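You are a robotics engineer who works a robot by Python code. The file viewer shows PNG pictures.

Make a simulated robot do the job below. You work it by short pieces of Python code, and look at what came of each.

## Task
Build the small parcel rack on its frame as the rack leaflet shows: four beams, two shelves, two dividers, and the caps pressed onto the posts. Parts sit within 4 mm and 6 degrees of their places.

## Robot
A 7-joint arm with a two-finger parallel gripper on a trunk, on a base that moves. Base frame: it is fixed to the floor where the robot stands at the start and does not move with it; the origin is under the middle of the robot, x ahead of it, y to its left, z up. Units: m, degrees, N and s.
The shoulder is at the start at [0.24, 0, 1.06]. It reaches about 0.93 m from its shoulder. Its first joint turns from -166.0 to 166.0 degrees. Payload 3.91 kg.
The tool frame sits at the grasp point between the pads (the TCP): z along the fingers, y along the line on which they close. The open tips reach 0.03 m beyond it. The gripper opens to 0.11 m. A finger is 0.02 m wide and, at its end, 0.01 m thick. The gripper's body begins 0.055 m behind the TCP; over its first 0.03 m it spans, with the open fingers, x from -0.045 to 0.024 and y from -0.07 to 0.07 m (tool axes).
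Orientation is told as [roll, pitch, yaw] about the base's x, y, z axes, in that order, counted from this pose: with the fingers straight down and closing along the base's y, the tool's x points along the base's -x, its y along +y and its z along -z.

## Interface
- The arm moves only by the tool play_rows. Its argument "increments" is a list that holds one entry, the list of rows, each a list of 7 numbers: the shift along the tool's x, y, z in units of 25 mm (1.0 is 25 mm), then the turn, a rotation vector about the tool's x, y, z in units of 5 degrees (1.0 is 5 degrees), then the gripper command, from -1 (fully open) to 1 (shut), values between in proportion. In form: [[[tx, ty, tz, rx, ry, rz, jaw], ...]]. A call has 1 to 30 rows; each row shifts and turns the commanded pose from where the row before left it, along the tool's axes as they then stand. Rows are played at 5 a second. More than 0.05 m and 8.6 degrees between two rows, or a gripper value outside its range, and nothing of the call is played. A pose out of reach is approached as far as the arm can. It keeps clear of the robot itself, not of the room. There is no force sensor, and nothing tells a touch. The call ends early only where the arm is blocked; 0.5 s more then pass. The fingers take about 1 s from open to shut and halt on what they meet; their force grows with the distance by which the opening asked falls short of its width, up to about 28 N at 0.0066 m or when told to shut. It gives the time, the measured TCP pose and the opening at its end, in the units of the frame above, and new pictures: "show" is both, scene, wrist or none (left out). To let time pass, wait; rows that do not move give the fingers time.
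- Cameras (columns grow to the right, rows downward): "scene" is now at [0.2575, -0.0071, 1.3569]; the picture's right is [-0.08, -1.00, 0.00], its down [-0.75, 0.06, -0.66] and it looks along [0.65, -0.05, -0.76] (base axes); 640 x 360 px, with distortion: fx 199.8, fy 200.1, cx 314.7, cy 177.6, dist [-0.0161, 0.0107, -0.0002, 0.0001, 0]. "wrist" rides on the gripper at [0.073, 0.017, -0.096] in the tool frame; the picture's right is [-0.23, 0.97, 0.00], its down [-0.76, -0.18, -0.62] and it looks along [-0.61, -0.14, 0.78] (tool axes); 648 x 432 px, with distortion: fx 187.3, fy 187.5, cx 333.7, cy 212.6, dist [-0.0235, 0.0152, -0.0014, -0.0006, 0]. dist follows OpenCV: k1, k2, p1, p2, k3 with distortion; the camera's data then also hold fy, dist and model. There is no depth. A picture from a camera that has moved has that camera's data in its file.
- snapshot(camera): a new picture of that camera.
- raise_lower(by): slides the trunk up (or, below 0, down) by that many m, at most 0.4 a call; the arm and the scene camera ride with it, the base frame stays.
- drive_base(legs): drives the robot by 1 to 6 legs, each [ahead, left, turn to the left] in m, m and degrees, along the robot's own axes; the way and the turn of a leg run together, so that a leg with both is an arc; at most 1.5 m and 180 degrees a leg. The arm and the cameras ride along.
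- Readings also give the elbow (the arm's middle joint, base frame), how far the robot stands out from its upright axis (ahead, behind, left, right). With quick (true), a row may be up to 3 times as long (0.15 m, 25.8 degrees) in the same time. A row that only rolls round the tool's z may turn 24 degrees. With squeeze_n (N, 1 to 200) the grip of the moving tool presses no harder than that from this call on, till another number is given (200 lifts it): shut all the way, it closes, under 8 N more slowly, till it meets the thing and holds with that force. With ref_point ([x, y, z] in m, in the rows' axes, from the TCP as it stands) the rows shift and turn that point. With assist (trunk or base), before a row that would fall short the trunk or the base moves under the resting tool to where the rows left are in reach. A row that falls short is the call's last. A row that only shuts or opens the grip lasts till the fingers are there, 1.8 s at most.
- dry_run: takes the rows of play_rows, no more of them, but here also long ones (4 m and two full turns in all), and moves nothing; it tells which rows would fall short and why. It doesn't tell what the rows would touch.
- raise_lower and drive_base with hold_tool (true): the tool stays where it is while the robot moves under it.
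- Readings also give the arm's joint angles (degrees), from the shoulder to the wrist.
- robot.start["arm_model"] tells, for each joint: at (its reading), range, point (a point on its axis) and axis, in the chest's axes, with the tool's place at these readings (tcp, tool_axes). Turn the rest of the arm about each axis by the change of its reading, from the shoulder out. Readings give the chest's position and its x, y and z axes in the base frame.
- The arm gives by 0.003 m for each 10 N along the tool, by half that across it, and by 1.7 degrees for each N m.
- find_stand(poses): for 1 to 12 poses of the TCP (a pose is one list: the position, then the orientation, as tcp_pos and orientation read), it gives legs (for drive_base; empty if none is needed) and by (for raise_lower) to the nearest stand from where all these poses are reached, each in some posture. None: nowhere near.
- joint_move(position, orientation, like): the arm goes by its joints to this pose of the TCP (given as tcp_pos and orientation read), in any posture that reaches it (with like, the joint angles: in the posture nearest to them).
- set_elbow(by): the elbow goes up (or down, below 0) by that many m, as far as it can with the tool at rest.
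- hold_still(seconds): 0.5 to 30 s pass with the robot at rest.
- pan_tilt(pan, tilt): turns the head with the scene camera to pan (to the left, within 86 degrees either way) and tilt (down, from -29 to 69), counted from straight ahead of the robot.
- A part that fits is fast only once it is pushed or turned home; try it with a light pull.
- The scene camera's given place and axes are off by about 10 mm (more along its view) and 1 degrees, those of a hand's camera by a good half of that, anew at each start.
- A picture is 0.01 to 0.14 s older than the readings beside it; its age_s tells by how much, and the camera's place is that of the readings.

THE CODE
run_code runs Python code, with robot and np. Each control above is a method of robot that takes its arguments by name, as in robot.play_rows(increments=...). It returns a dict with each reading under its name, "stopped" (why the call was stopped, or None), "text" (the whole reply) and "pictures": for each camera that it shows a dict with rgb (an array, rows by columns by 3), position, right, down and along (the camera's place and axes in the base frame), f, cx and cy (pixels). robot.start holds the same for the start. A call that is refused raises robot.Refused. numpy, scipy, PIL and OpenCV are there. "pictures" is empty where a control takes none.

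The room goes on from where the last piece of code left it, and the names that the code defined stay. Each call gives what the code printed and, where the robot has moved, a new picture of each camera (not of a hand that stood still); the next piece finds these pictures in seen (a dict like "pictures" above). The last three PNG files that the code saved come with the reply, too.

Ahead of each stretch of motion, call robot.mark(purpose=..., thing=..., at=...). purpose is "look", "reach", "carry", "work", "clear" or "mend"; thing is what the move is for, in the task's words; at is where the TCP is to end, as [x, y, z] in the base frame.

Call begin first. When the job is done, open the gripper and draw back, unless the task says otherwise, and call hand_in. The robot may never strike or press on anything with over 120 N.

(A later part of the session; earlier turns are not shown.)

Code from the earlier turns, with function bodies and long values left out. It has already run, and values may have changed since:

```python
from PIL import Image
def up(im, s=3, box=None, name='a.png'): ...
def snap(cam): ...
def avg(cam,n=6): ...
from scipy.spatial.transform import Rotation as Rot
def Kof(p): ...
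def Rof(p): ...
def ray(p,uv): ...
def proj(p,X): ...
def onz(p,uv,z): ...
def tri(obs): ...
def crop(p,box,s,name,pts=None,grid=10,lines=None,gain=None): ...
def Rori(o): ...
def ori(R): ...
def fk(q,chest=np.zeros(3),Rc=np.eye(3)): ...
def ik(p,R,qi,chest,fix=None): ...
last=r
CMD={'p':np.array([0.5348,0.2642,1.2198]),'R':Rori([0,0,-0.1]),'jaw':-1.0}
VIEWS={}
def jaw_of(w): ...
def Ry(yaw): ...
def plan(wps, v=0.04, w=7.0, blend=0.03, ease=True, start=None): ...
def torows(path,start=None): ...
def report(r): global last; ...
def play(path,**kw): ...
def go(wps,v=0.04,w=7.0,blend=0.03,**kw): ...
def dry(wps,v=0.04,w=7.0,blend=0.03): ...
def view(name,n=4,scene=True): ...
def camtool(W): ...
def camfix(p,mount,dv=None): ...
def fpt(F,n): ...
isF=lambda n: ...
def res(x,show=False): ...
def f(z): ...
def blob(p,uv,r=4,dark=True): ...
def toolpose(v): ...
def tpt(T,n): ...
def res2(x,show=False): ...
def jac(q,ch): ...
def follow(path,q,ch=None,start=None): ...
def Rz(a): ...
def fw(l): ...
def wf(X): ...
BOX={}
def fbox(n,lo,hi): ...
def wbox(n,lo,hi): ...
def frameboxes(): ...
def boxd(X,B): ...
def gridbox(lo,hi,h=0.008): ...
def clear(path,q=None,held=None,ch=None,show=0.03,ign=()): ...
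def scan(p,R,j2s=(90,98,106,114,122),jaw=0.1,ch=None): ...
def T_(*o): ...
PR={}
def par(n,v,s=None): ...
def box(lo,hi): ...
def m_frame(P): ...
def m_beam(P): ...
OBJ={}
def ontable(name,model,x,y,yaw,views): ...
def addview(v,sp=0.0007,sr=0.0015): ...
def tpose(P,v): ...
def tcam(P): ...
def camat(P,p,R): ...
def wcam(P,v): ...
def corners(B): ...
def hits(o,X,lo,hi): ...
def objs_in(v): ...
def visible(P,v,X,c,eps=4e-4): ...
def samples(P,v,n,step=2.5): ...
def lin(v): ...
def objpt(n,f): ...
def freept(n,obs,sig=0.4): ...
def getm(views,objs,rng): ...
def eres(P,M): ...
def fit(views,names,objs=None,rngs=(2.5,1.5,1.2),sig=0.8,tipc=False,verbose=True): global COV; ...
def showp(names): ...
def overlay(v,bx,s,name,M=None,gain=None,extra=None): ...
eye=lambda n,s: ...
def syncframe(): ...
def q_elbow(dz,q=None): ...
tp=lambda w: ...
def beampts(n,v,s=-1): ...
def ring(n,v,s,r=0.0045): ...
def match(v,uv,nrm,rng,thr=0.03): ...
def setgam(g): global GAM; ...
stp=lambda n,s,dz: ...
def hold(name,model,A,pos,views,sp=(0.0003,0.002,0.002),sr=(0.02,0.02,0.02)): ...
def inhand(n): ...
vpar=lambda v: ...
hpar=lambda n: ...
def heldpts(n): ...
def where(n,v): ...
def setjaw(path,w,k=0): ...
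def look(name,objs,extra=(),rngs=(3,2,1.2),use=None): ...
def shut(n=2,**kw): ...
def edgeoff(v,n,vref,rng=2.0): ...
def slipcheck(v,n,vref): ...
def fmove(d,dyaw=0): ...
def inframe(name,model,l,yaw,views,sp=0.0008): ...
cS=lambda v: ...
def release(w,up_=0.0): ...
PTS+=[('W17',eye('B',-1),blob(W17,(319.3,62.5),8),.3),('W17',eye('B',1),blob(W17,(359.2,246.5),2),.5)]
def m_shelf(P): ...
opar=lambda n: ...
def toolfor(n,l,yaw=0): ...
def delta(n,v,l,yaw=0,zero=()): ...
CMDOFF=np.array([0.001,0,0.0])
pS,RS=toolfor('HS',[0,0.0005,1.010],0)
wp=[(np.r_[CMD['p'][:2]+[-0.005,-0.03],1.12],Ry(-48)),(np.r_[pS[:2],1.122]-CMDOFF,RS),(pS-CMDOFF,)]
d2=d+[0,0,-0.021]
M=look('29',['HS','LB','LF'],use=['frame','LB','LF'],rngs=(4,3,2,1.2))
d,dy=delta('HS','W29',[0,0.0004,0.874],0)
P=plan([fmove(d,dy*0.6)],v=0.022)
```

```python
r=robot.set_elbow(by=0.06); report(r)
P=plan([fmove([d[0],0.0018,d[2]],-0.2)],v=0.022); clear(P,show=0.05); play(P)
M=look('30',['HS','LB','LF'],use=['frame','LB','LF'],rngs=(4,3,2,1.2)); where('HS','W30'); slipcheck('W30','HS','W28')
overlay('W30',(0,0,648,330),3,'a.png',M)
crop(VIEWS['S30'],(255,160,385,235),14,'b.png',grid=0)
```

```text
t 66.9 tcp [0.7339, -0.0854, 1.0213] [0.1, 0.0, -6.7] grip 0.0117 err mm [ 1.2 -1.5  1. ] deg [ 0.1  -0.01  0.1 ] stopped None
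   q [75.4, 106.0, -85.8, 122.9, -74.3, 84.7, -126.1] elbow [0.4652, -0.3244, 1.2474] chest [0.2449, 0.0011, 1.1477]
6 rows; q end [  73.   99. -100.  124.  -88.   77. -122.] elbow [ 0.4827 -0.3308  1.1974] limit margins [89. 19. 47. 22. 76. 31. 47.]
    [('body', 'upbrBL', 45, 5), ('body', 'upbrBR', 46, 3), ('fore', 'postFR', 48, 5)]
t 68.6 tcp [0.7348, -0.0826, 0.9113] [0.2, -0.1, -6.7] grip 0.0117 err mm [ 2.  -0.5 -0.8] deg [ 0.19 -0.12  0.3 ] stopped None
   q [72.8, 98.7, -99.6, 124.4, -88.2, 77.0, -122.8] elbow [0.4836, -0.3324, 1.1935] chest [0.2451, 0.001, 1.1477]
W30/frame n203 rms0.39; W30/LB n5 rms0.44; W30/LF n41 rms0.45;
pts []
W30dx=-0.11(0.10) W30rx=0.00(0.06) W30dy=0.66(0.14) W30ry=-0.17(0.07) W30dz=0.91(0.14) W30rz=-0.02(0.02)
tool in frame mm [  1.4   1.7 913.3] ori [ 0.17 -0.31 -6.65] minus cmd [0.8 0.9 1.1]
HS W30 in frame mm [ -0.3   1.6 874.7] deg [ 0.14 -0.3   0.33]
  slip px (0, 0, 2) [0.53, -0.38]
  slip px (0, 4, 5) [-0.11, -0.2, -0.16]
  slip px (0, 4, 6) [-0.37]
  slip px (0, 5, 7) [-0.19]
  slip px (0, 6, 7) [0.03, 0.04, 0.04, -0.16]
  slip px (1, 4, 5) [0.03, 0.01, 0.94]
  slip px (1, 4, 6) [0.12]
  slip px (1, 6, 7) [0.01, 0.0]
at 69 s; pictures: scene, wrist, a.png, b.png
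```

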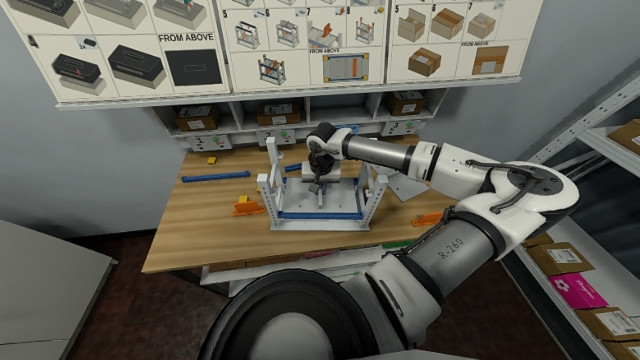

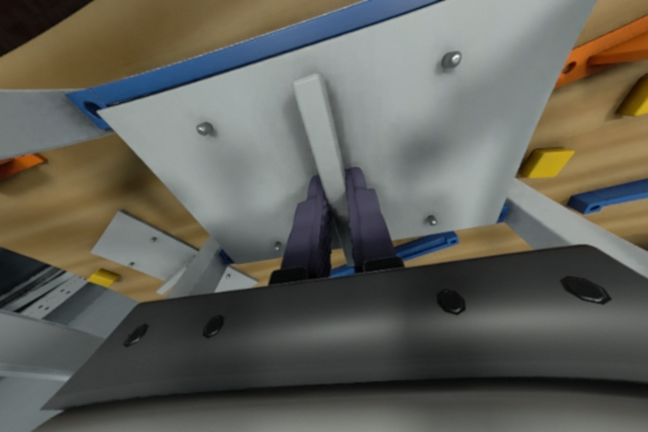

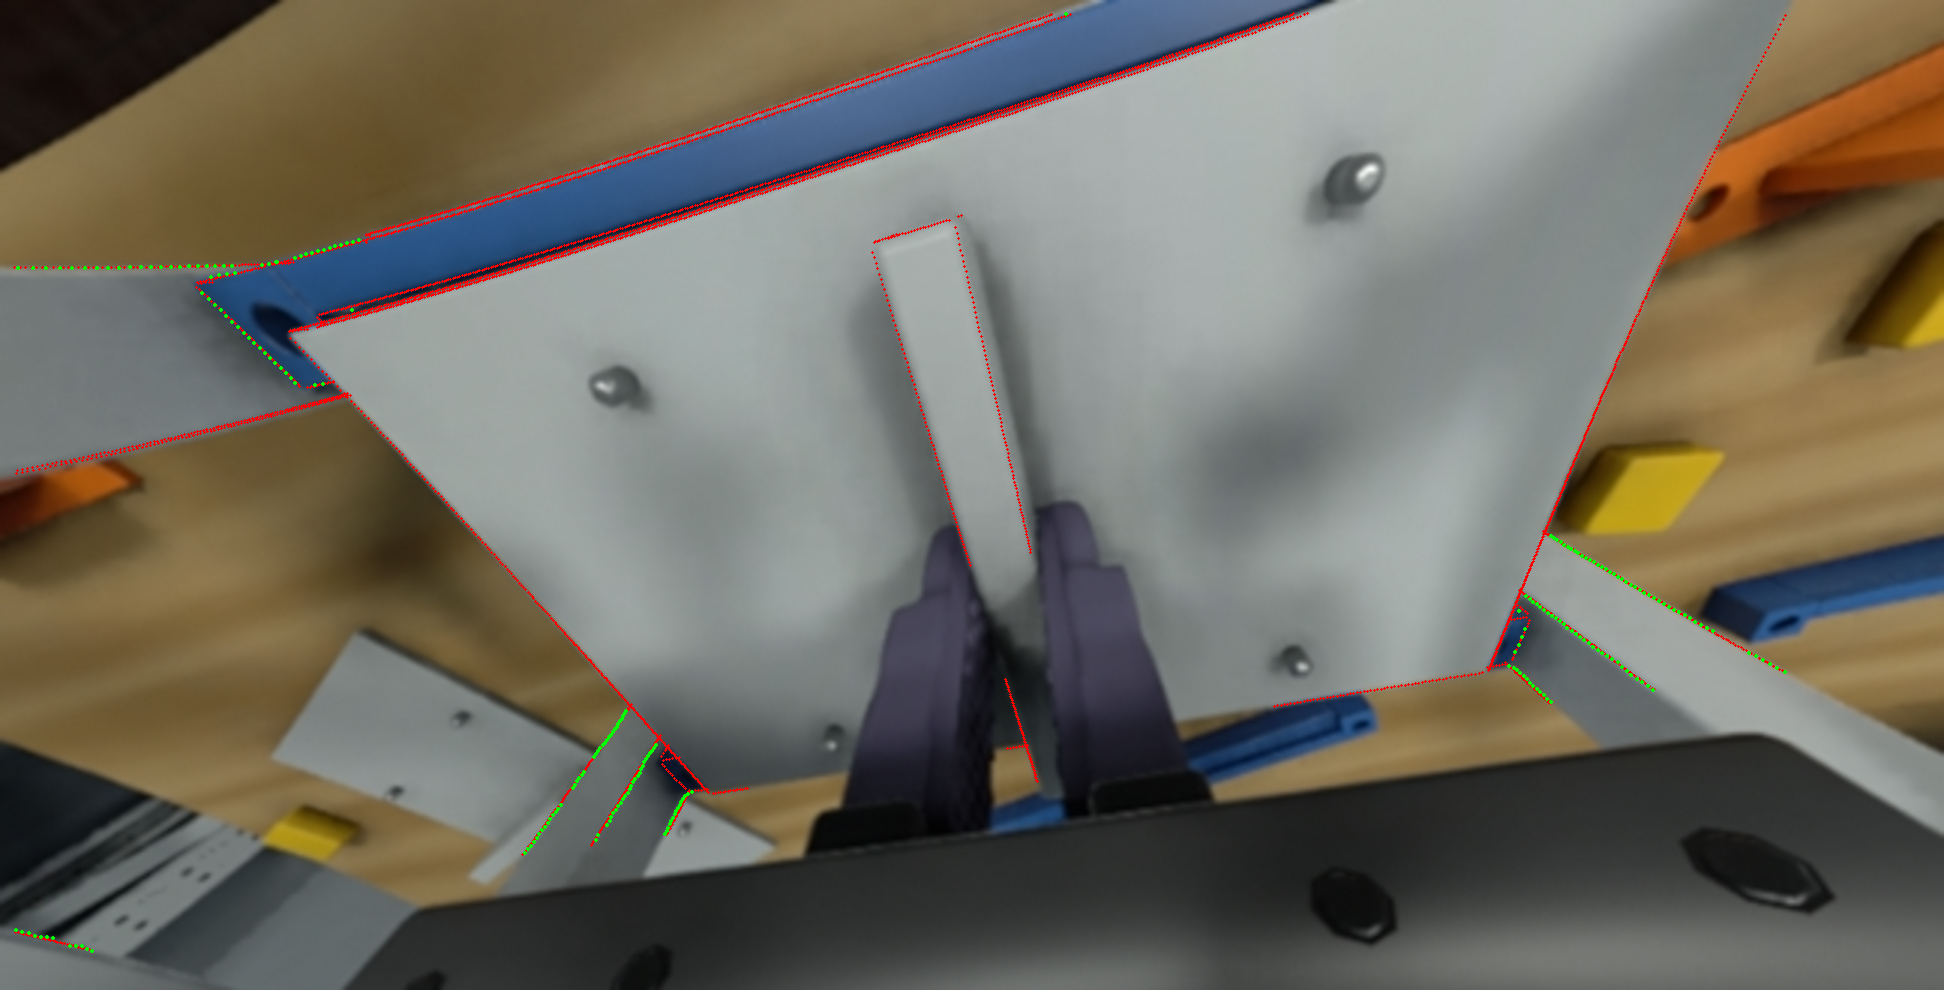

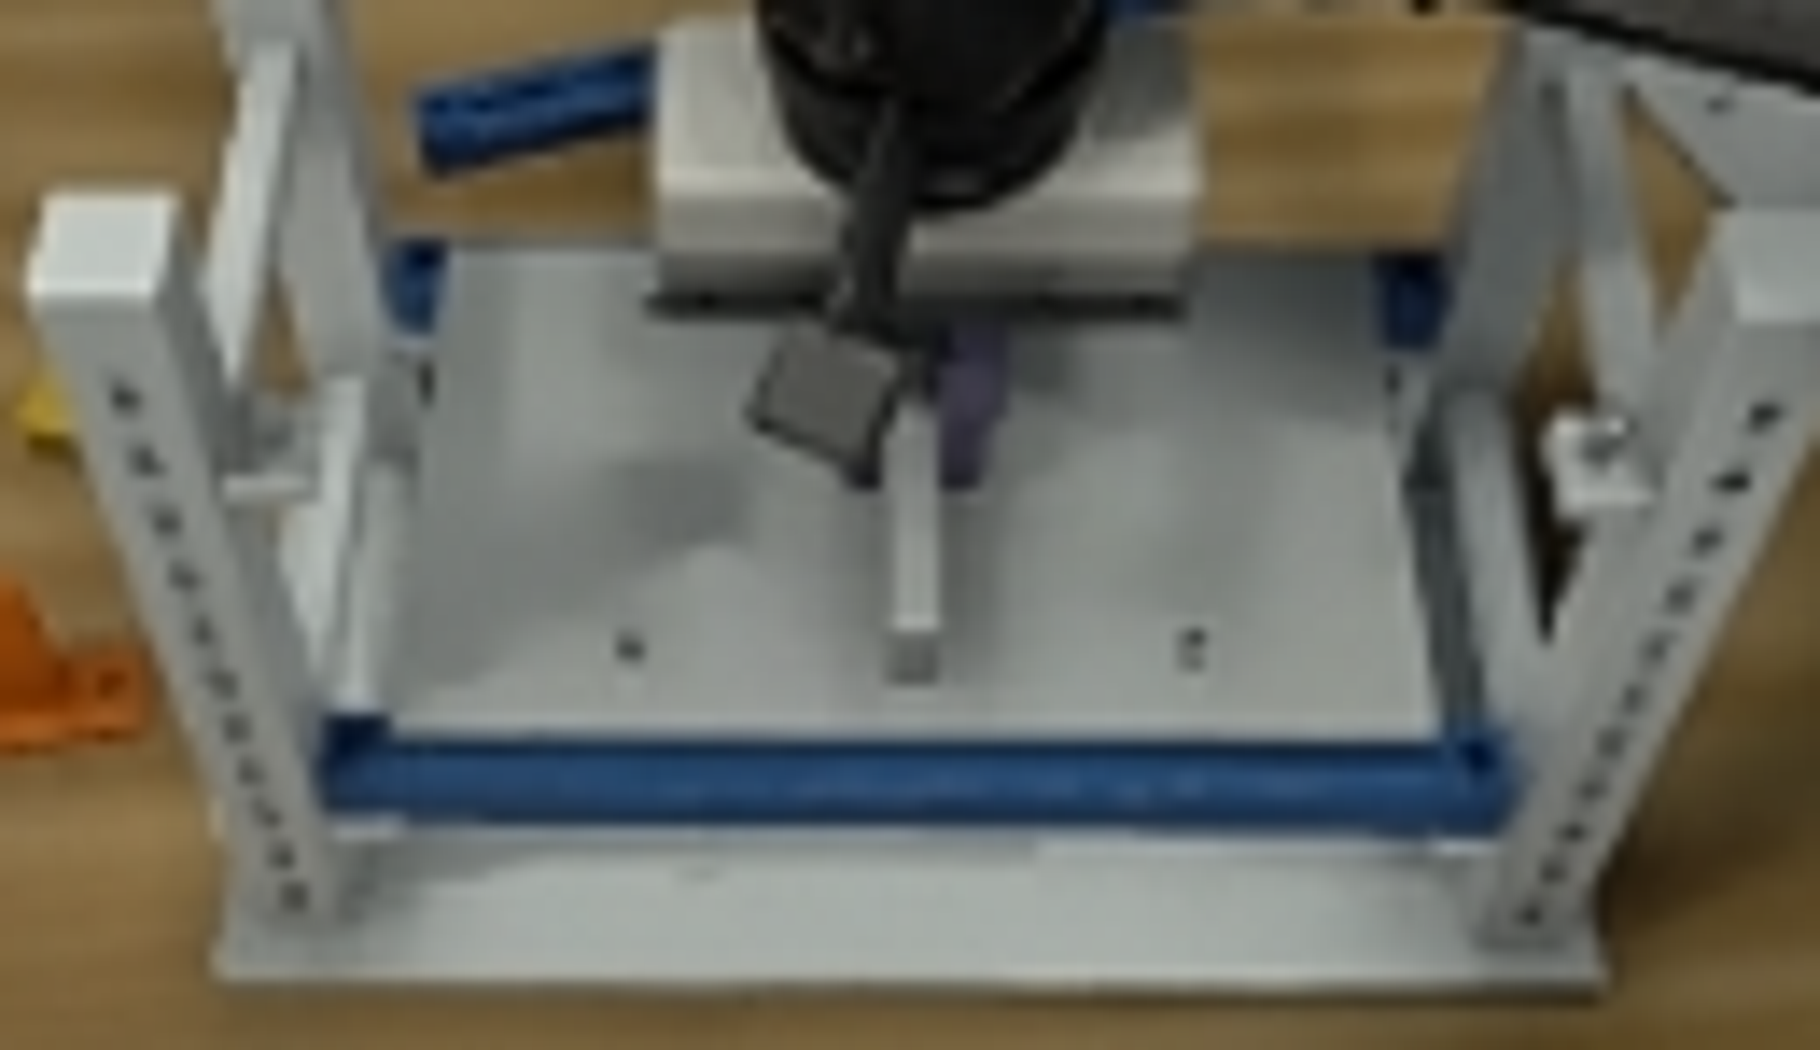

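```python
play(plan([fmove([0.0002,-0.0009,-0.003],-0.25),fmove([0.0002,-0.0009,-0.0138],-0.25)],v=0.004,blend=0))
M=look('31',['HS','LB','LF'],use=['frame','LB','LF'],rngs=(4,3,2,1.2)); where('HS','W31'); slipcheck('W31','HS','W28')
overlay('W31',(0,0,648,330),3,'a.png',M)
crop(VIEWS['S31'],(255,160,385,235),14,'b.png',grid=0)
```

```text
t 69.8 tcp [0.7344, -0.0825, 0.9017] [0.2, 0.0, -7.2] grip 0.0117 err mm [1.5 0.6 3.4] deg [ 0.2  -0.03  0.05] stopped None
   q [72.6, 98.0, -100.9, 123.9, -89.3, 76.3, -122.5] elbow [0.4823, -0.3297, 1.1912] chest [0.2446, 0.001, 1.1479]
W31/frame n300 rms0.38; W31/LB n50 rms0.49; W31/LF n262 rms0.25;
pts []
W31dx=0.09(0.05) W31rx=-0.13(0.03) W31dy=0.36(0.11) W31ry=0.06(0.05) W31dz=1.99(0.05) W31rz=-0.04(0.02)
tool in frame mm [  2.2   0.5 903.2] ori [ 0.07 -0.01 -7.18] minus cmd [1.3 0.5 4.9]
HS W31 in frame mm [  0.3   0.3 864.6] deg [ 0.04 -0.   -0.21]
  slip px (0, 0, 2) [0.37, -0.34]
  slip px (0, 4, 5) [-0.07, -0.54, -0.34]
  slip px (0, 4, 6) [-0.32]
  slip px (0, 5, 7) [-0.4]
  slip px (0, 6, 7) [-0.39, -0.28, -0.12, -0.35]
  slip px (1, 4, 5) [-0.01, 0.0, 0.81]
  slip px (1, 4, 6) [0.07]
  slip px (1, 6, 7) [-0.03, -0.01]
at 70 s; pictures: scene, wrist, a.png, b.png
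```

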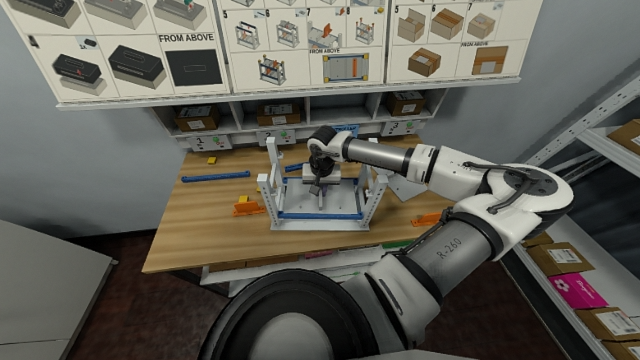

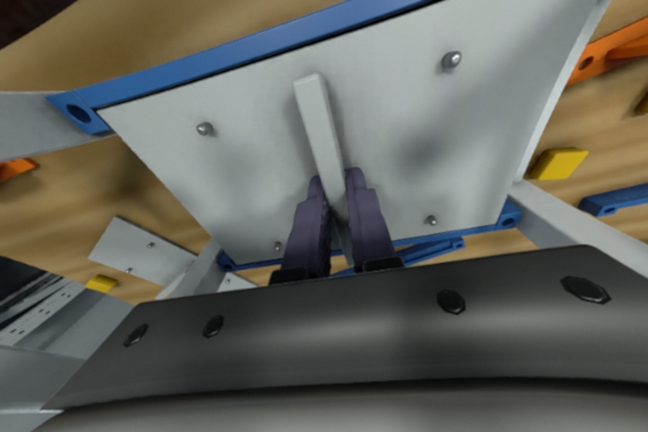

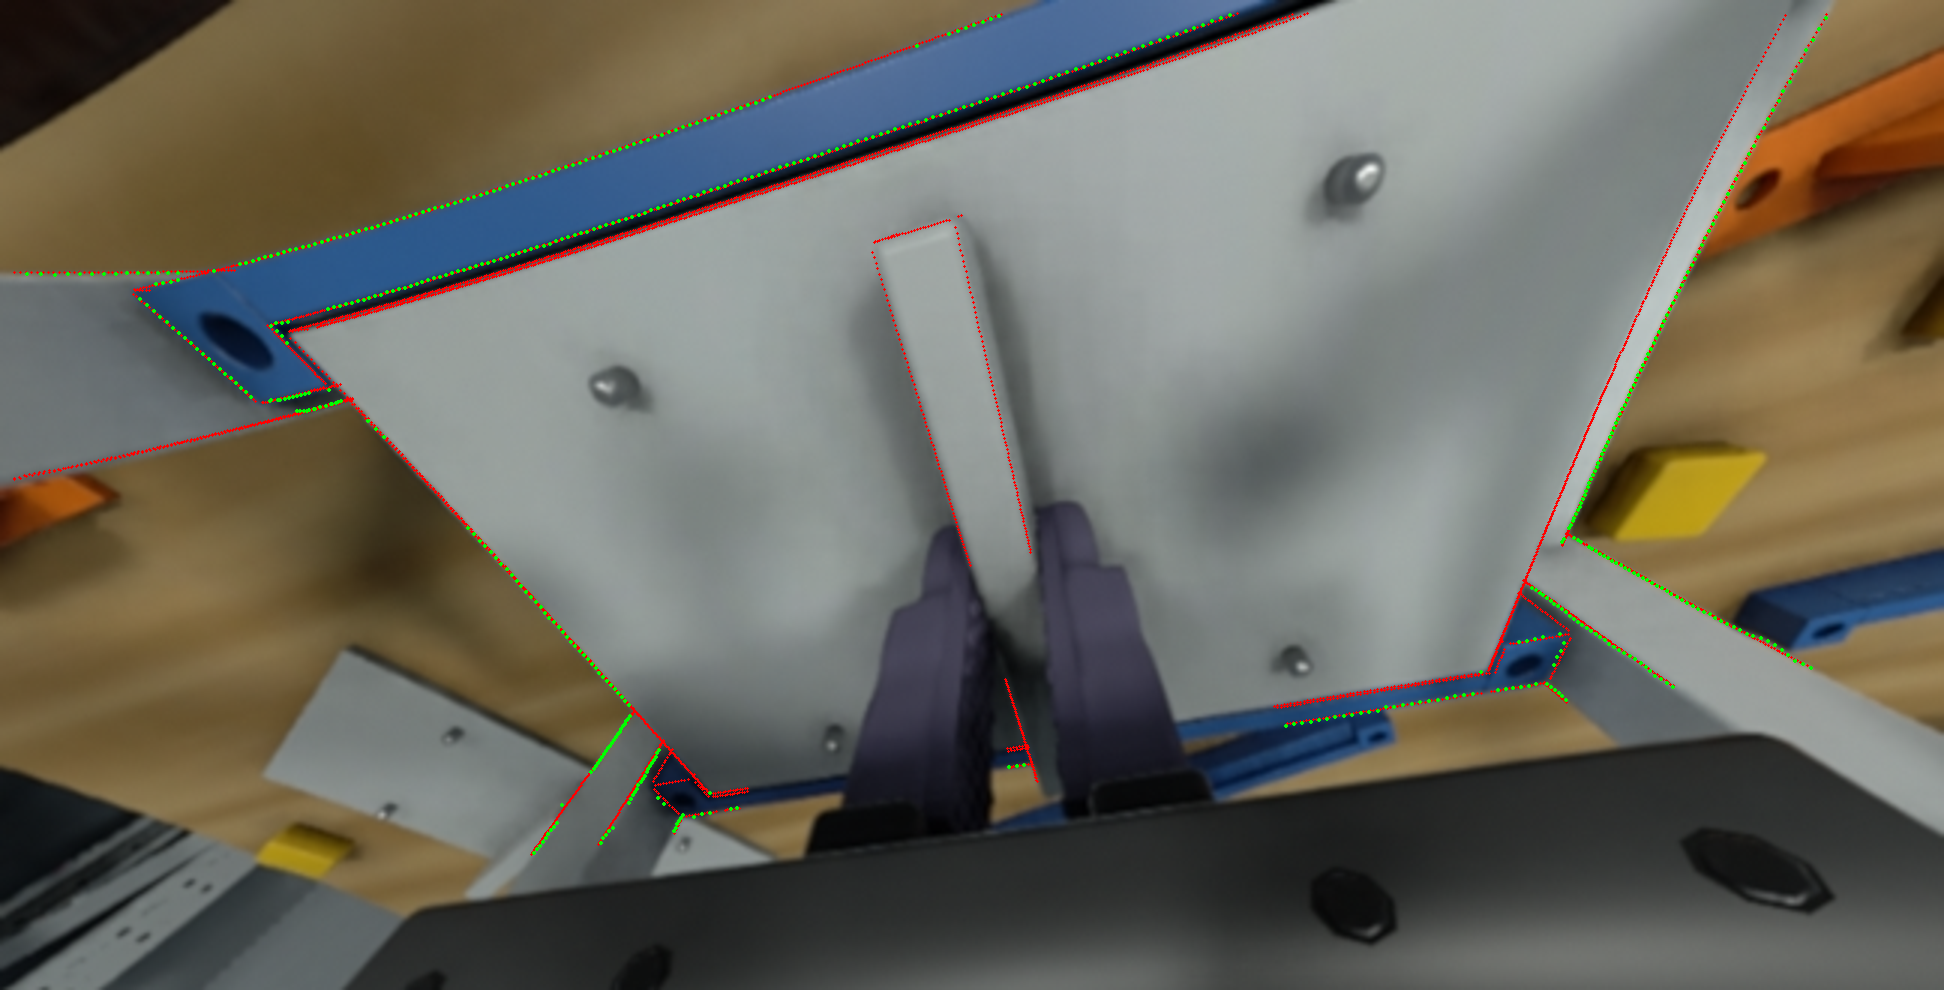

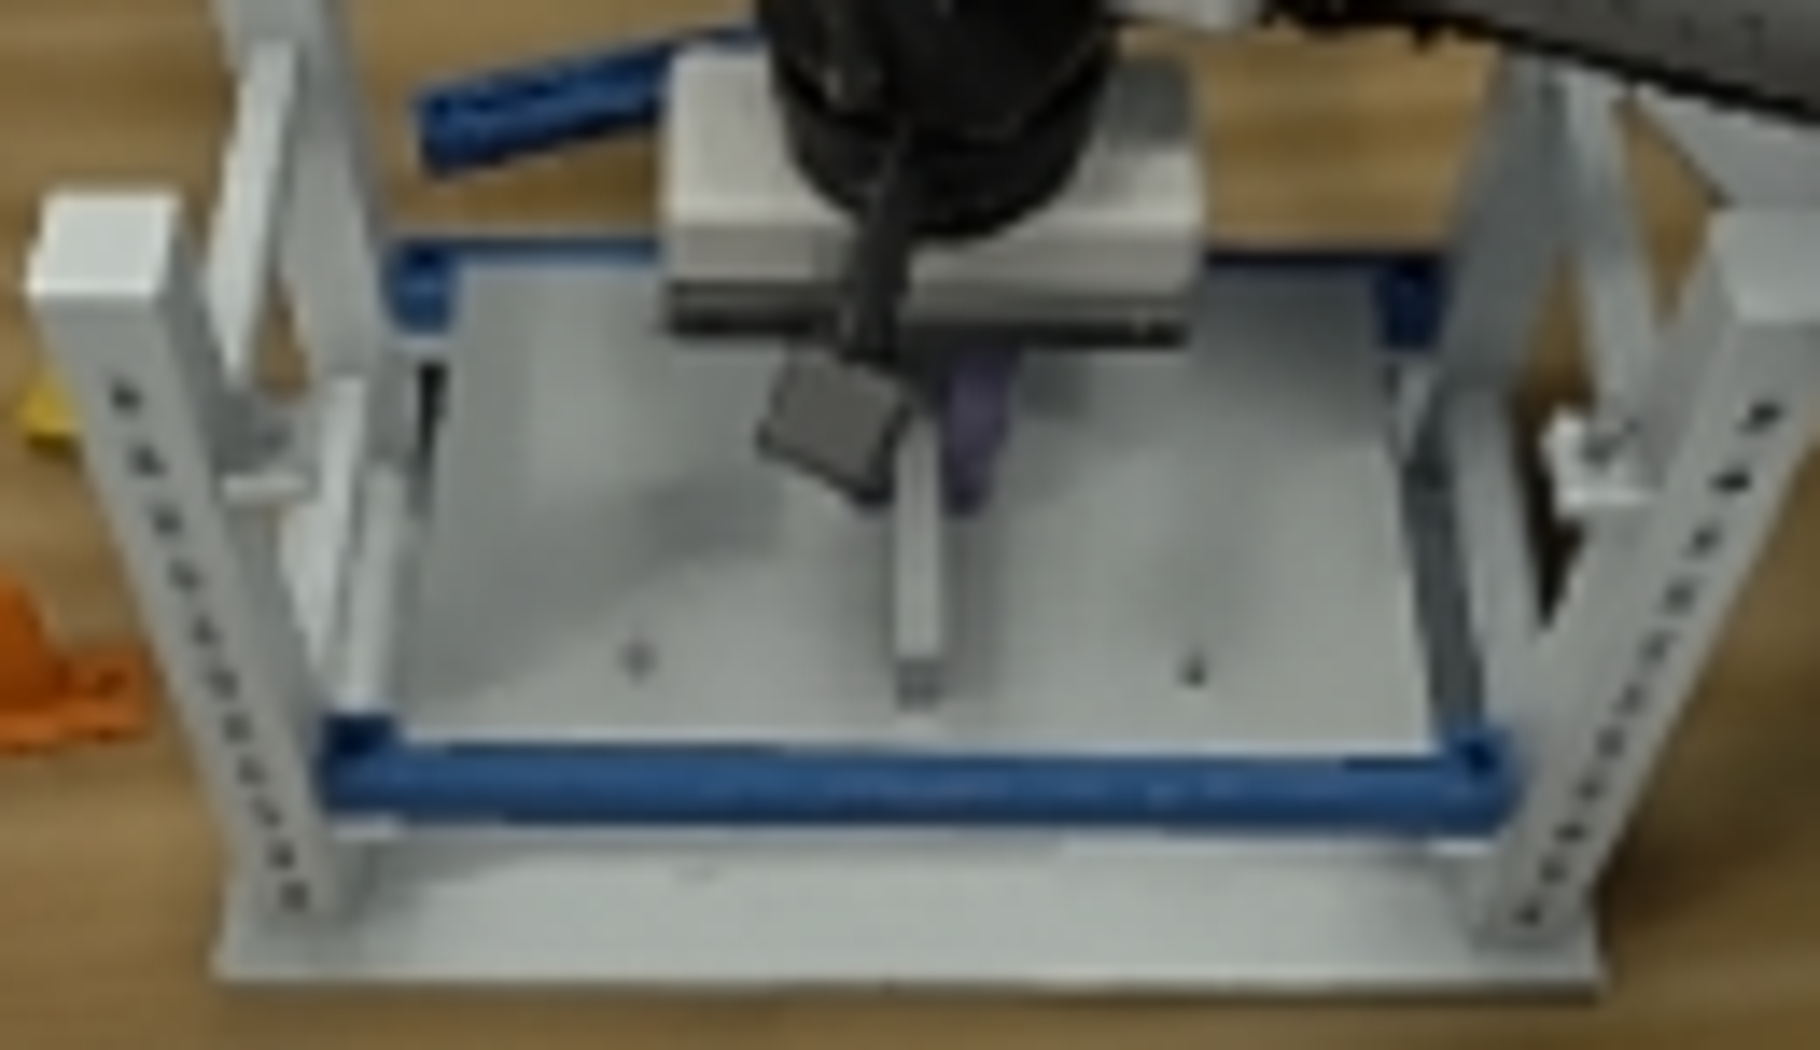

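```python
inframe('LS',m_shelf,[0.0003,0.0003,0.8646],-0.1,[]); fbox('shelfL',[-.07,-.119,.864],[.07,.119,.877]); fbox('ribL',[-.06,-.006,.869],[.06,.006,.896])
def pegl(v,n,r=0.003,hs=(0,0.008),px=0.05,py=0.065):
    p,R=OBJ[n]['pose'](PR,v); t=np.linspace(0,2*np.pi,25); c=wcam(PR,v)
    return [proj(c,p+np.c_[sx*px+r*np.cos(t),sy*py+r*np.sin(t),0*t+PR['ST']+h]@R.T) for sx in(1,-1) for sy in(1,-1) for h in hs]
def tile(items,name,s):
    ims=[]
    for W,bx,kw in items:
        crop(W,bx,s,name,**kw); ims.append(np.array(Image.open(name)))
    H=max(i.shape[0] for i in ims); Image.fromarray(np.hstack([np.pad(i,((0,H-i.shape[0]),(0,4),(0,0))) for i in ims])).save(name)
L=pegl('W27','HS'); W=VIEWS['W27']
tile([(W,(u-16,v-16,u+16,v+16),dict(lines=L,grid=5)) for u,v in((205,128),(451,60),(432,220),(277,246))],'a.png',14)
crop(VIEWS['W19'],(180,135,320,300),7,'b.png',gain=(0,170))
crop(VIEWS['W25'],(325,190,395,280),13,'c.png',gain=(0,200))
```

```text
at 70 s; pictures: a.png, b.png, c.png
```

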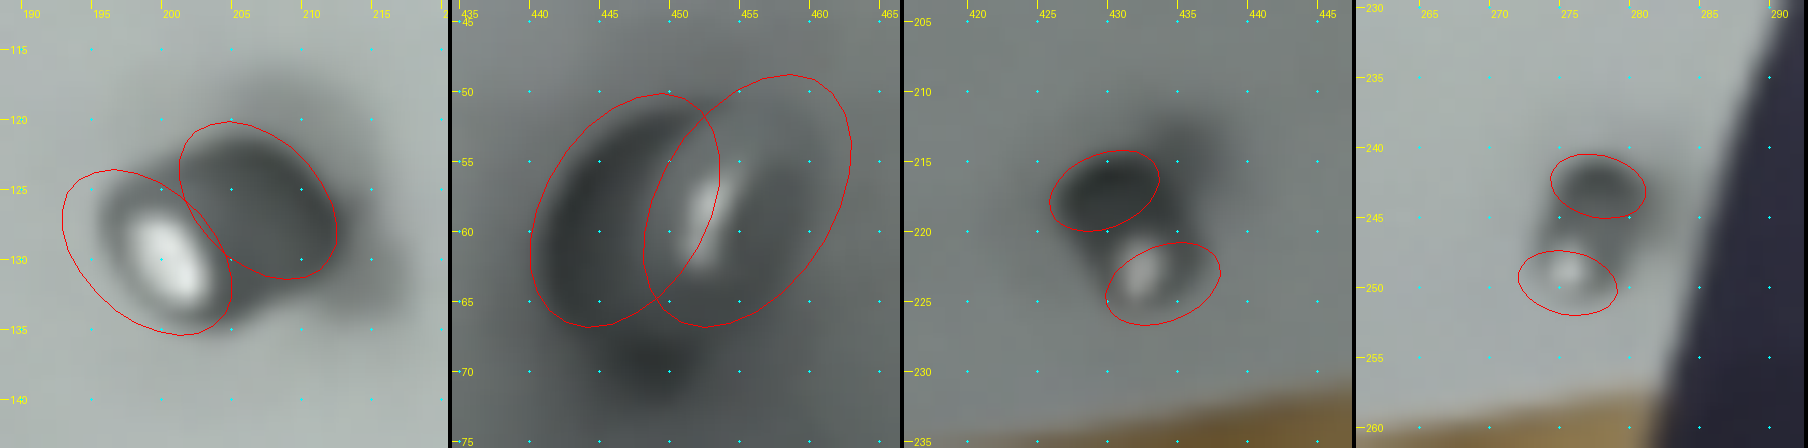

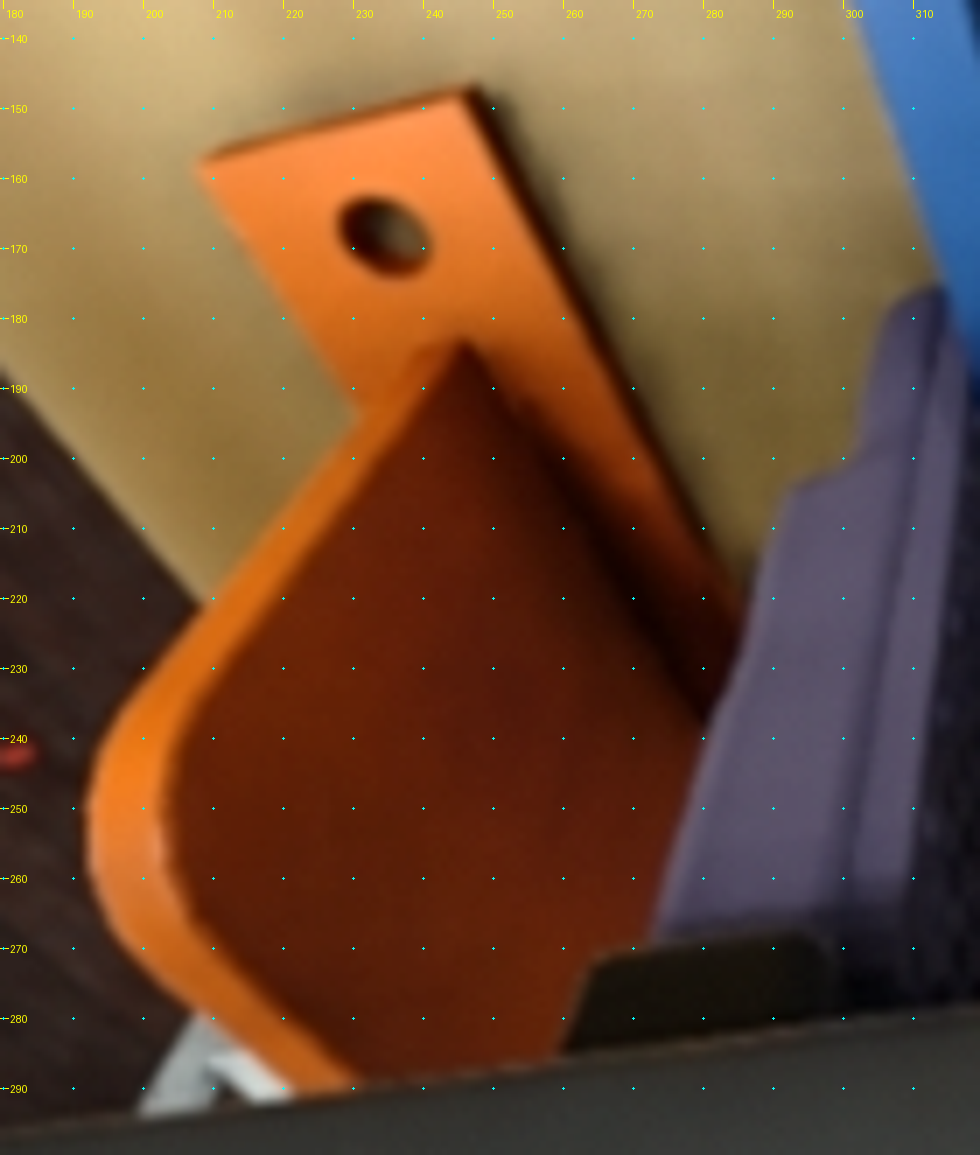

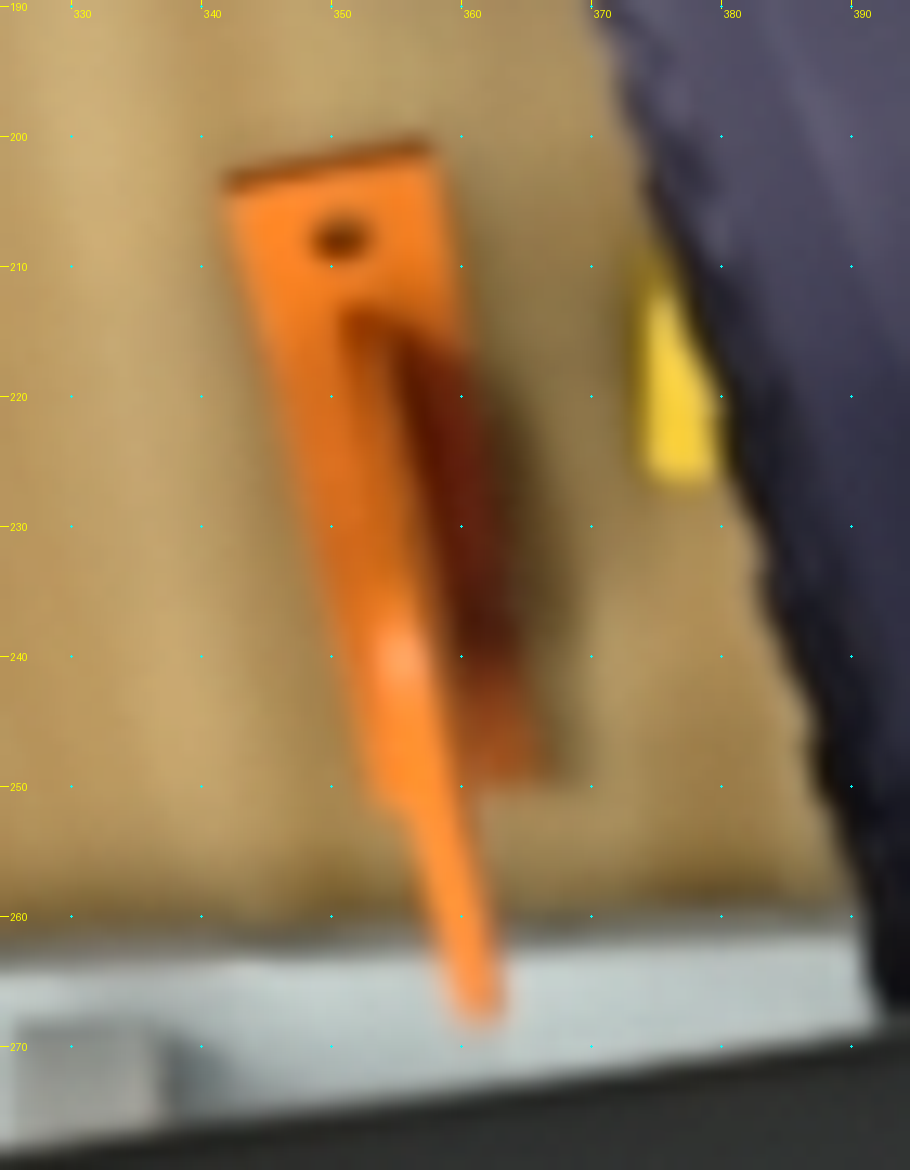

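```python
c=wcam(PR,'W19'); print('foot',onz(c,[(207.5,157.5),(246,148.5),(234.4,168.2),(227.3,168),(241.5,169),(246,183.5),(240,184.5)],0.785))
print('hole',tri([(c,(234.4,168.2)),(wcam(PR,'W17'),(298.2,166.9)),(wcam(PR,'W4'),(316.3,267))]))
d=ray(c,[(229,289),(210,275),(209.5,233)]); t=(0.634-c['position'][0])/d[:,0]; print('blade',c['position']+t[:,None]*d)
for n,v in dict(DL=.124,DW=.026,DT=.004,DBL=.076,DBT=.005,DH=.062,Dhole=.05).items(): par(n,v,0.003)
def m_div(P): return [box([-P['DL']/2,-P['DW']/2,0],[P['DL']/2,P['DW']/2,P['DT']]),box([-P['DBL']/2,-P['DBT']/2,P['DT']],[P['DBL']/2,P['DBT']/2,P['DH']])]
ontable('V2',m_div,.632,-.466,90.5,['W17','W18','W19','W20']); ontable('V1',m_div,.748,.182,92.5,['W1','W2','W25','W30','W31'])
dh=lambda n,s:objpt(n,lambda P:[s*P['Dhole'],0,P['DT']])
PTS+=[('W19',dh('V2',1),(234.4,168.2),.4),('W17',dh('V2',1),(298.2,166.9),.4),('W25',dh('V1',1),(350.7,208),.4),('W2',dh('V1',1),(436.3,89.7),.4),('W31',dh('V1',-1),(585.5,63),.7),('W30',dh('V1',-1),(569.5,67),.7)]
DP=['DL','DW','DT','DBL','DBT','DH','Dhole']
M=fit(['W1','W2','W17','W18','W19','W20','W25','W30','W31'],DP+opar('V1')+opar('V2'),objs=['V1','V2'],rngs=(4,3,2,1.2)); showp(DP+opar('V1')+opar('V2'))
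overlay('W19',(180,135,320,300),6,'b.png',M,gain=(0,170)); overlay('W25',(325,190,395,280),10,'c.png',M,gain=(0,200)); overlay('W31',(540,0,648,130),8,'a.png',M)
```

```text
foot [[ 0.6215 -0.4042  0.785 ]
 [ 0.6468 -0.4044  0.785 ]
 [ 0.6336 -0.414   0.785 ]
 [ 0.6294 -0.4129  0.785 ]
 [ 0.6377 -0.4154  0.785 ]
 [ 0.6353 -0.4253  0.785 ]
 [ 0.631  -0.4252  0.785 ]]
hole (array([ 0.6328, -0.4141,  0.7841]), [array([-0.4, -0.2]), array([0. , 0.2]), array([ 0.1, -0.1])])
blade [[ 0.634  -0.4534  0.8431]
 [ 0.634  -0.439   0.8443]
 [ 0.634  -0.4264  0.8298]]
W1/V1 n35 rms0.54; W2/V1 n73 rms0.39; W17/V2 n42 rms0.49; W18/V2 n73 rms0.30; W19/V2 n77 rms0.36; W20/V2 n41 rms0.72; W25/V1 n63 rms0.25; W30/V1 n75 rms0.34; W31/V1 n71 rms0.31;
pts [('W25', (350.7, 208), [0.1, -0.8]), ('W31', (585.5, 63), [-0.7, 0.1]), ('W30', (569.5, 67), [-2.2, 0.7])]
DL=122.25(0.79) DW=26.21(0.26) DT=1.70(0.41) DBL=78.04(0.68) DBT=5.73(0.09) DH=62.68(0.18) Dhole=49.42(0.39) V1x=746.67(0.11) V1y=180.63(0.39) V1yaw=92.53(0.17) V2x=632.57(0.23) V2y=-464.30(0.33) V2yaw=90.55(0.28)
at 70 s; pictures: b.png, c.png, a.png
```

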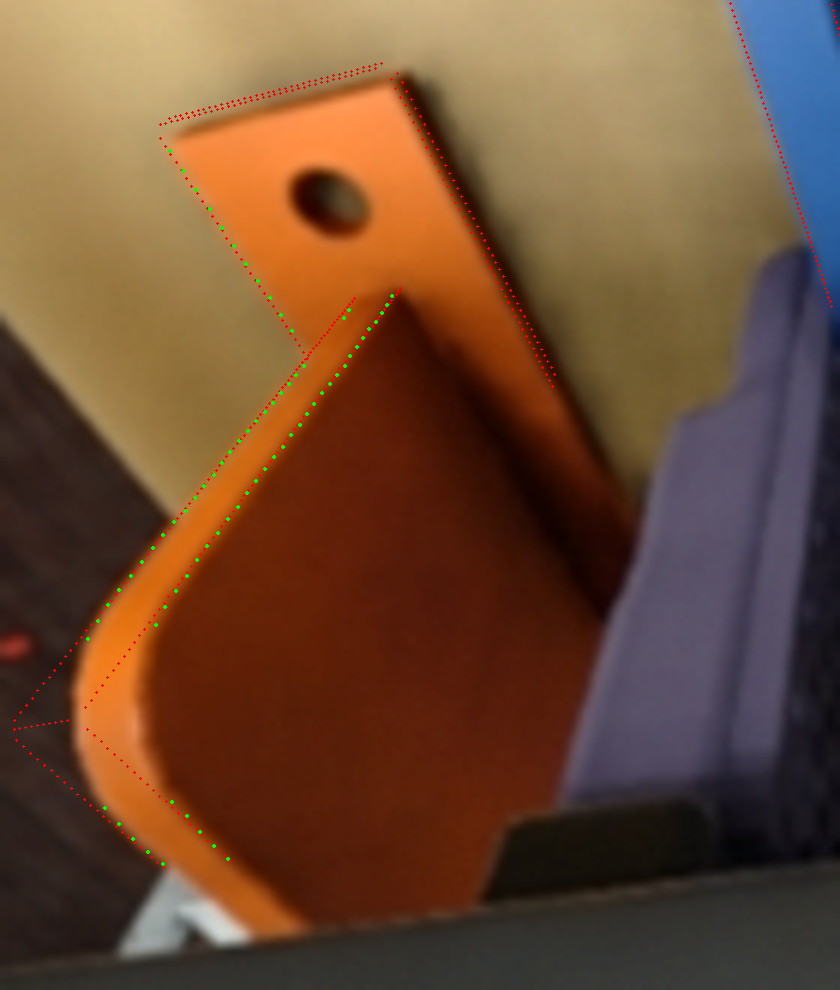

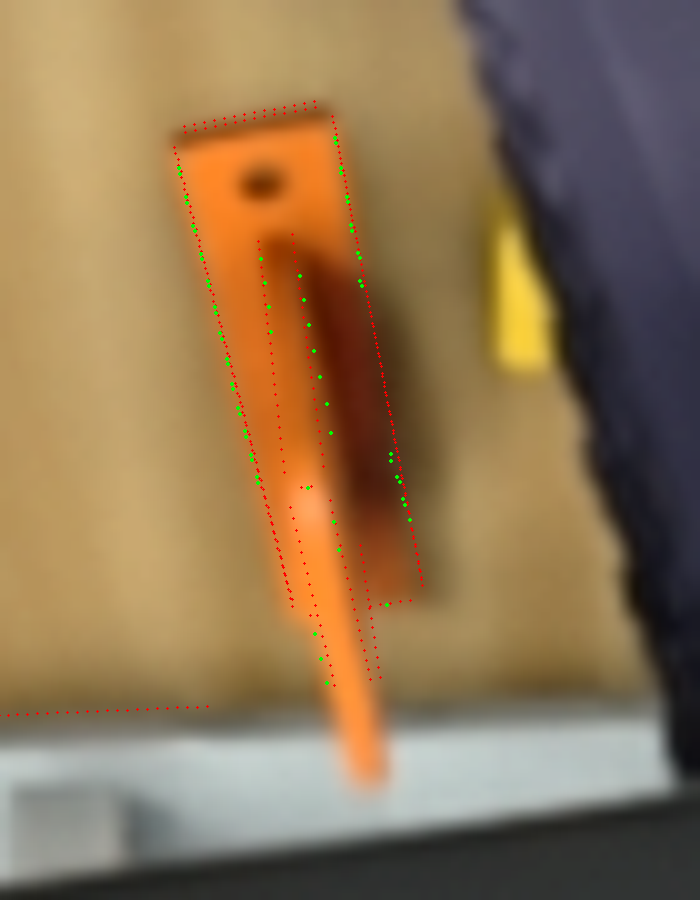

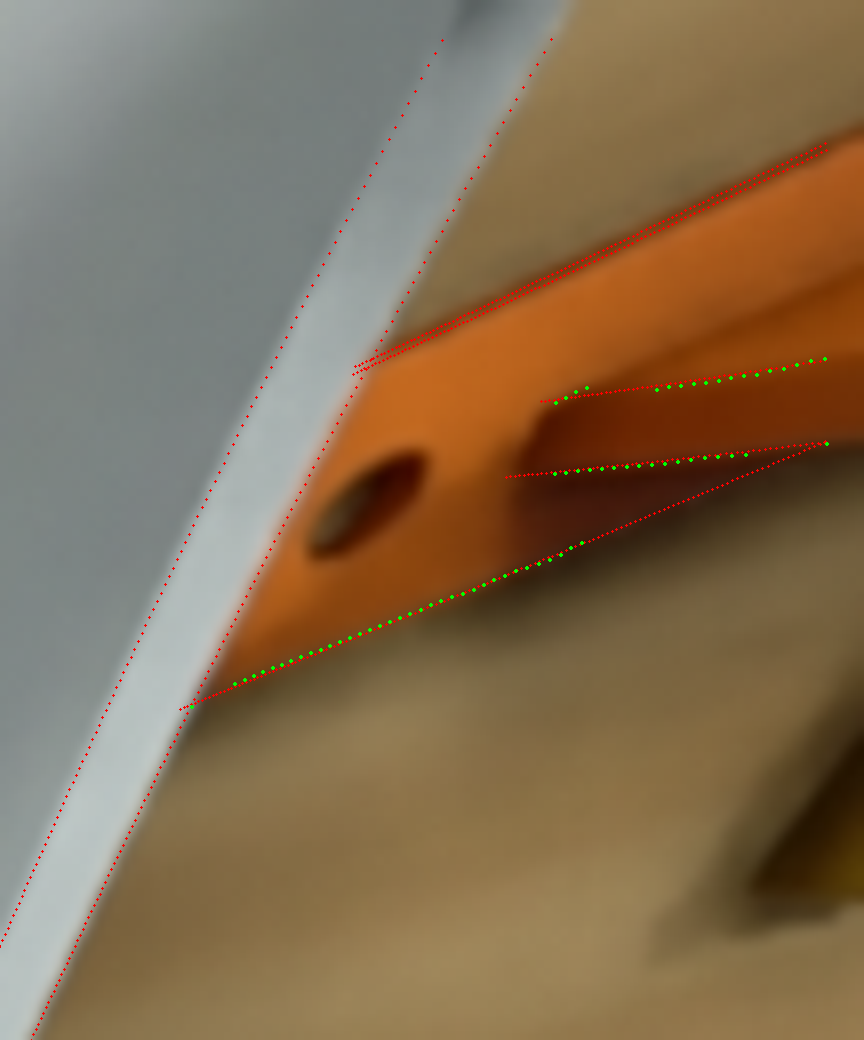

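```python
par('DT',0.0035,0.0005); par('DL',0.12,0.001); par('Dhole',0.05,0.0003)
HB=gridbox([-.045,-.056,-.115],[.026,.056,-.055])
V1p=np.array([PR['V1x'],PR['V1y'],0]); RV1=Ry(PR['V1yaw']*180/np.pi-180)
def tilt(R,a): return R@Rot.from_euler('y',a,degrees=True).as_matrix()
del BOX['div1']
for a in (0,-15):
    R=tilt(RV1,a); print('tilt',a,R[:,2]); scan(V1p+[0,0,0.842],R,j2s=(98,106,114,122),jaw=0.4)
```

```text
tilt 0 [ 0.  0. -1.]
1 rows; q end [  29.   98. -111.  114.  -91.   68.   -9.] elbow [ 0.6736 -0.1456  1.1851] limit margins [135.  26.  36.  33.  73.  47. 163.]
    [('fore', 'postFL', -6, 0), ('fore', 'postBL', 40, 0)]
1 rows; q end [  25.  106. -118.  114.  -85.   59.   -9.] elbow [ 0.6746 -0.1223  1.231 ] limit margins [139.  18.  29.  33.  79.  56. 163.]
    [('fore', 'postFL', 5, 0)]
1 rows; q end [  20.  114. -126.  114.  -78.   49.  -11.] elbow [ 0.671  -0.0896  1.2752] limit margins [144.  10.  21.  33.  86.  66. 161.]
    [('fore', 'postFL', 16, 0)]
1 rows; q end [  12.  122. -136.  114.  -68.   39.  -16.] elbow [ 0.6611 -0.0447  1.3167] limit margins [152.   2.  11.  33.  96.  76. 156.]
    [('fore', 'postFL', 26, 0)]
tilt -15 [ 0.0114 -0.2586 -0.9659]
1 rows; q end [  20.   98. -112.  109.  -91.   81.   -5.] elbow [ 0.692  -0.0939  1.1843] limit margins [144.  26.  35.  38.  73.  34. 167.]
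    [('fore', 'postFL', 4, 0)]
1 rows; q end [  16.  106. -120.  109.  -84.   72.   -5.] elbow [ 0.6899 -0.0693  1.23  ] limit margins [148.  18.  27.  38.  80.  43. 167.]
    [('fore', 'postFL', 22, 0)]
1 rows; q end [  11.  114. -128.  109.  -77.   63.   -7.] elbow [ 0.6817 -0.0351  1.2739] limit margins [153.  10.  19.  38.  87.  52. 165.]
    [('fore', 'postFL', 40, 0)]
1 rows; q end [   2.  122. -141.  109.  -67.   52.  -11.] elbow [0.6648 0.0127 1.3151] limit margins [162.   2.   6.  38.  97.  63. 161.]
    []
at 70 s; pictures: none, as the robot has not moved
```

```python
RV=tilt(RV1,-18)
wp=[(fw([0,0.0,0.96]),),(fw([0.0,0.04,1.05]),Ry(-50)),(fw([0.0,0.20,1.05]),tilt(RV1,-10)),(V1p+[0,0.025,0.90],RV)]
P=setjaw(plan(wp,blend=[0.02,0.05,0.05]),0.035); q=clear(P,show=0.04)
st=dict(p=P[-1][0],R=P[-1][1],jaw=P[-1][2])
for dz in (0,0.03,0.06):
    q2=q_elbow(dz,q); clear(plan([(V1p+[0,0.004,0.838],)],start=st),q2,show=0.05)
```

```text
19 rows; q end [  13.  112. -116.  107.  -77.   78.   -6.] elbow [ 0.6837 -0.0445  1.2652] limit margins [90.  1. 31. 22. 77. 33. 49.]
    [('fing', 'ribL', 11, 0), ('fing', 'shelfL', 13, 0), ('fing', 'postFL', 20, 11), ('fing', 'postBL', 21, 11), ('body', 'postFL', 28, 14), ('fing', 'upbrBL', 37, 11), ('fing', 'upbrFL', 38, 11)]
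3 rows; q end [  13.  107. -122.  107.  -83.   74.   -5.] elbow [ 0.6928 -0.0498  1.232 ] limit margins [151.  14.  25.  40.  81.  38. 166.]
    [('fore', 'postFL', 27, 2)]
3 rows; q end [   9.  112. -128.  107.  -78.   67.   -6.] elbow [ 0.6869 -0.0268  1.2613] limit margins [155.   8.  19.  40.  86.  44. 164.]
    [('fore', 'postFL', 41, 2)]
3 rows; q end [   4.  117. -135.  107.  -72.   60.   -8.] elbow [0.6767 0.0032 1.2907] limit margins [160.   2.  12.  40.  92.  51. 162.]
    []
at 70 s; pictures: none, as the robot has not moved
```

```python
robot.mark(purpose="clear", thing="lower shelf", at=list(fw([0,0.04,1.05])))
release(0.035,0.004); assert last['grip_width']>0.03
robot.mark(purpose="reach", thing="lower divider", at=list(V1p+[0,0.004,0.838]))
go(wp,blend=[0.02,0.05,0.05])
M=look('32',['V1','LS','LB','LF'],extra=opar('V1'),use=['V1','frame','LB','LF'],rngs=(4,2,1.2))
overlay('W32',(100,0,648,300),3.5,'a.png',M)
clear(plan([(V1p+[0,0.004,0.838],)]),show=0.05)
```

```text
t 70.7 tcp [0.7349, -0.0837, 0.9041] [0.2, 0.1, -7.2] grip 0.0348 err mm [ 2.  -0.6  1.8] deg [0.21 0.07 0.05] stopped None
   q [72.8, 98.1, -100.7, 124.0, -89.1, 76.4, -122.6] elbow [0.48, -0.331, 1.191] chest [0.245, 0.001, 1.1476]
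t 75.1 tcp [0.7486, 0.2047, 0.8991] [-0.1, -18.3, -87.4] grip 0.0348 err mm [ 1.9 -0.9 -0.9] deg [-0.3   0.08  0.03] stopped None
   q [16.6, 101.6, -107.0, 106.8, -84.8, 88.7, -5.0] elbow [0.694, -0.0683, 1.2063] chest [0.2449, 0.001, 1.1474]
W32/frame n81 rms0.41; W32/V1 n158 rms0.40;
pts []
W32dx=0.04(0.70) W32rx=0.02(0.08) W32dy=0.16(0.56) W32ry=0.07(0.07) W32dz=0.16(0.38) W32rz=-0.00(0.09) V1x=746.10(0.71) V1y=176.58(0.67) V1yaw=91.97(0.16)
tool in frame mm [-19.9 287.4 899.6] ori [ -0.2  -18.22 -87.42] minus cmd [ 1.  -0.6 -0.4]
3 rows; q end [  18.   97. -113.  107.  -91.   84.   -4.] elbow [ 0.6961 -0.0797  1.1788] limit margins [146.  24.  34.  40.  73.  28. 167.]
    [('fore', 'postFL', 4, 2)]
at 75 s; pictures: scene, wrist, a.png
```

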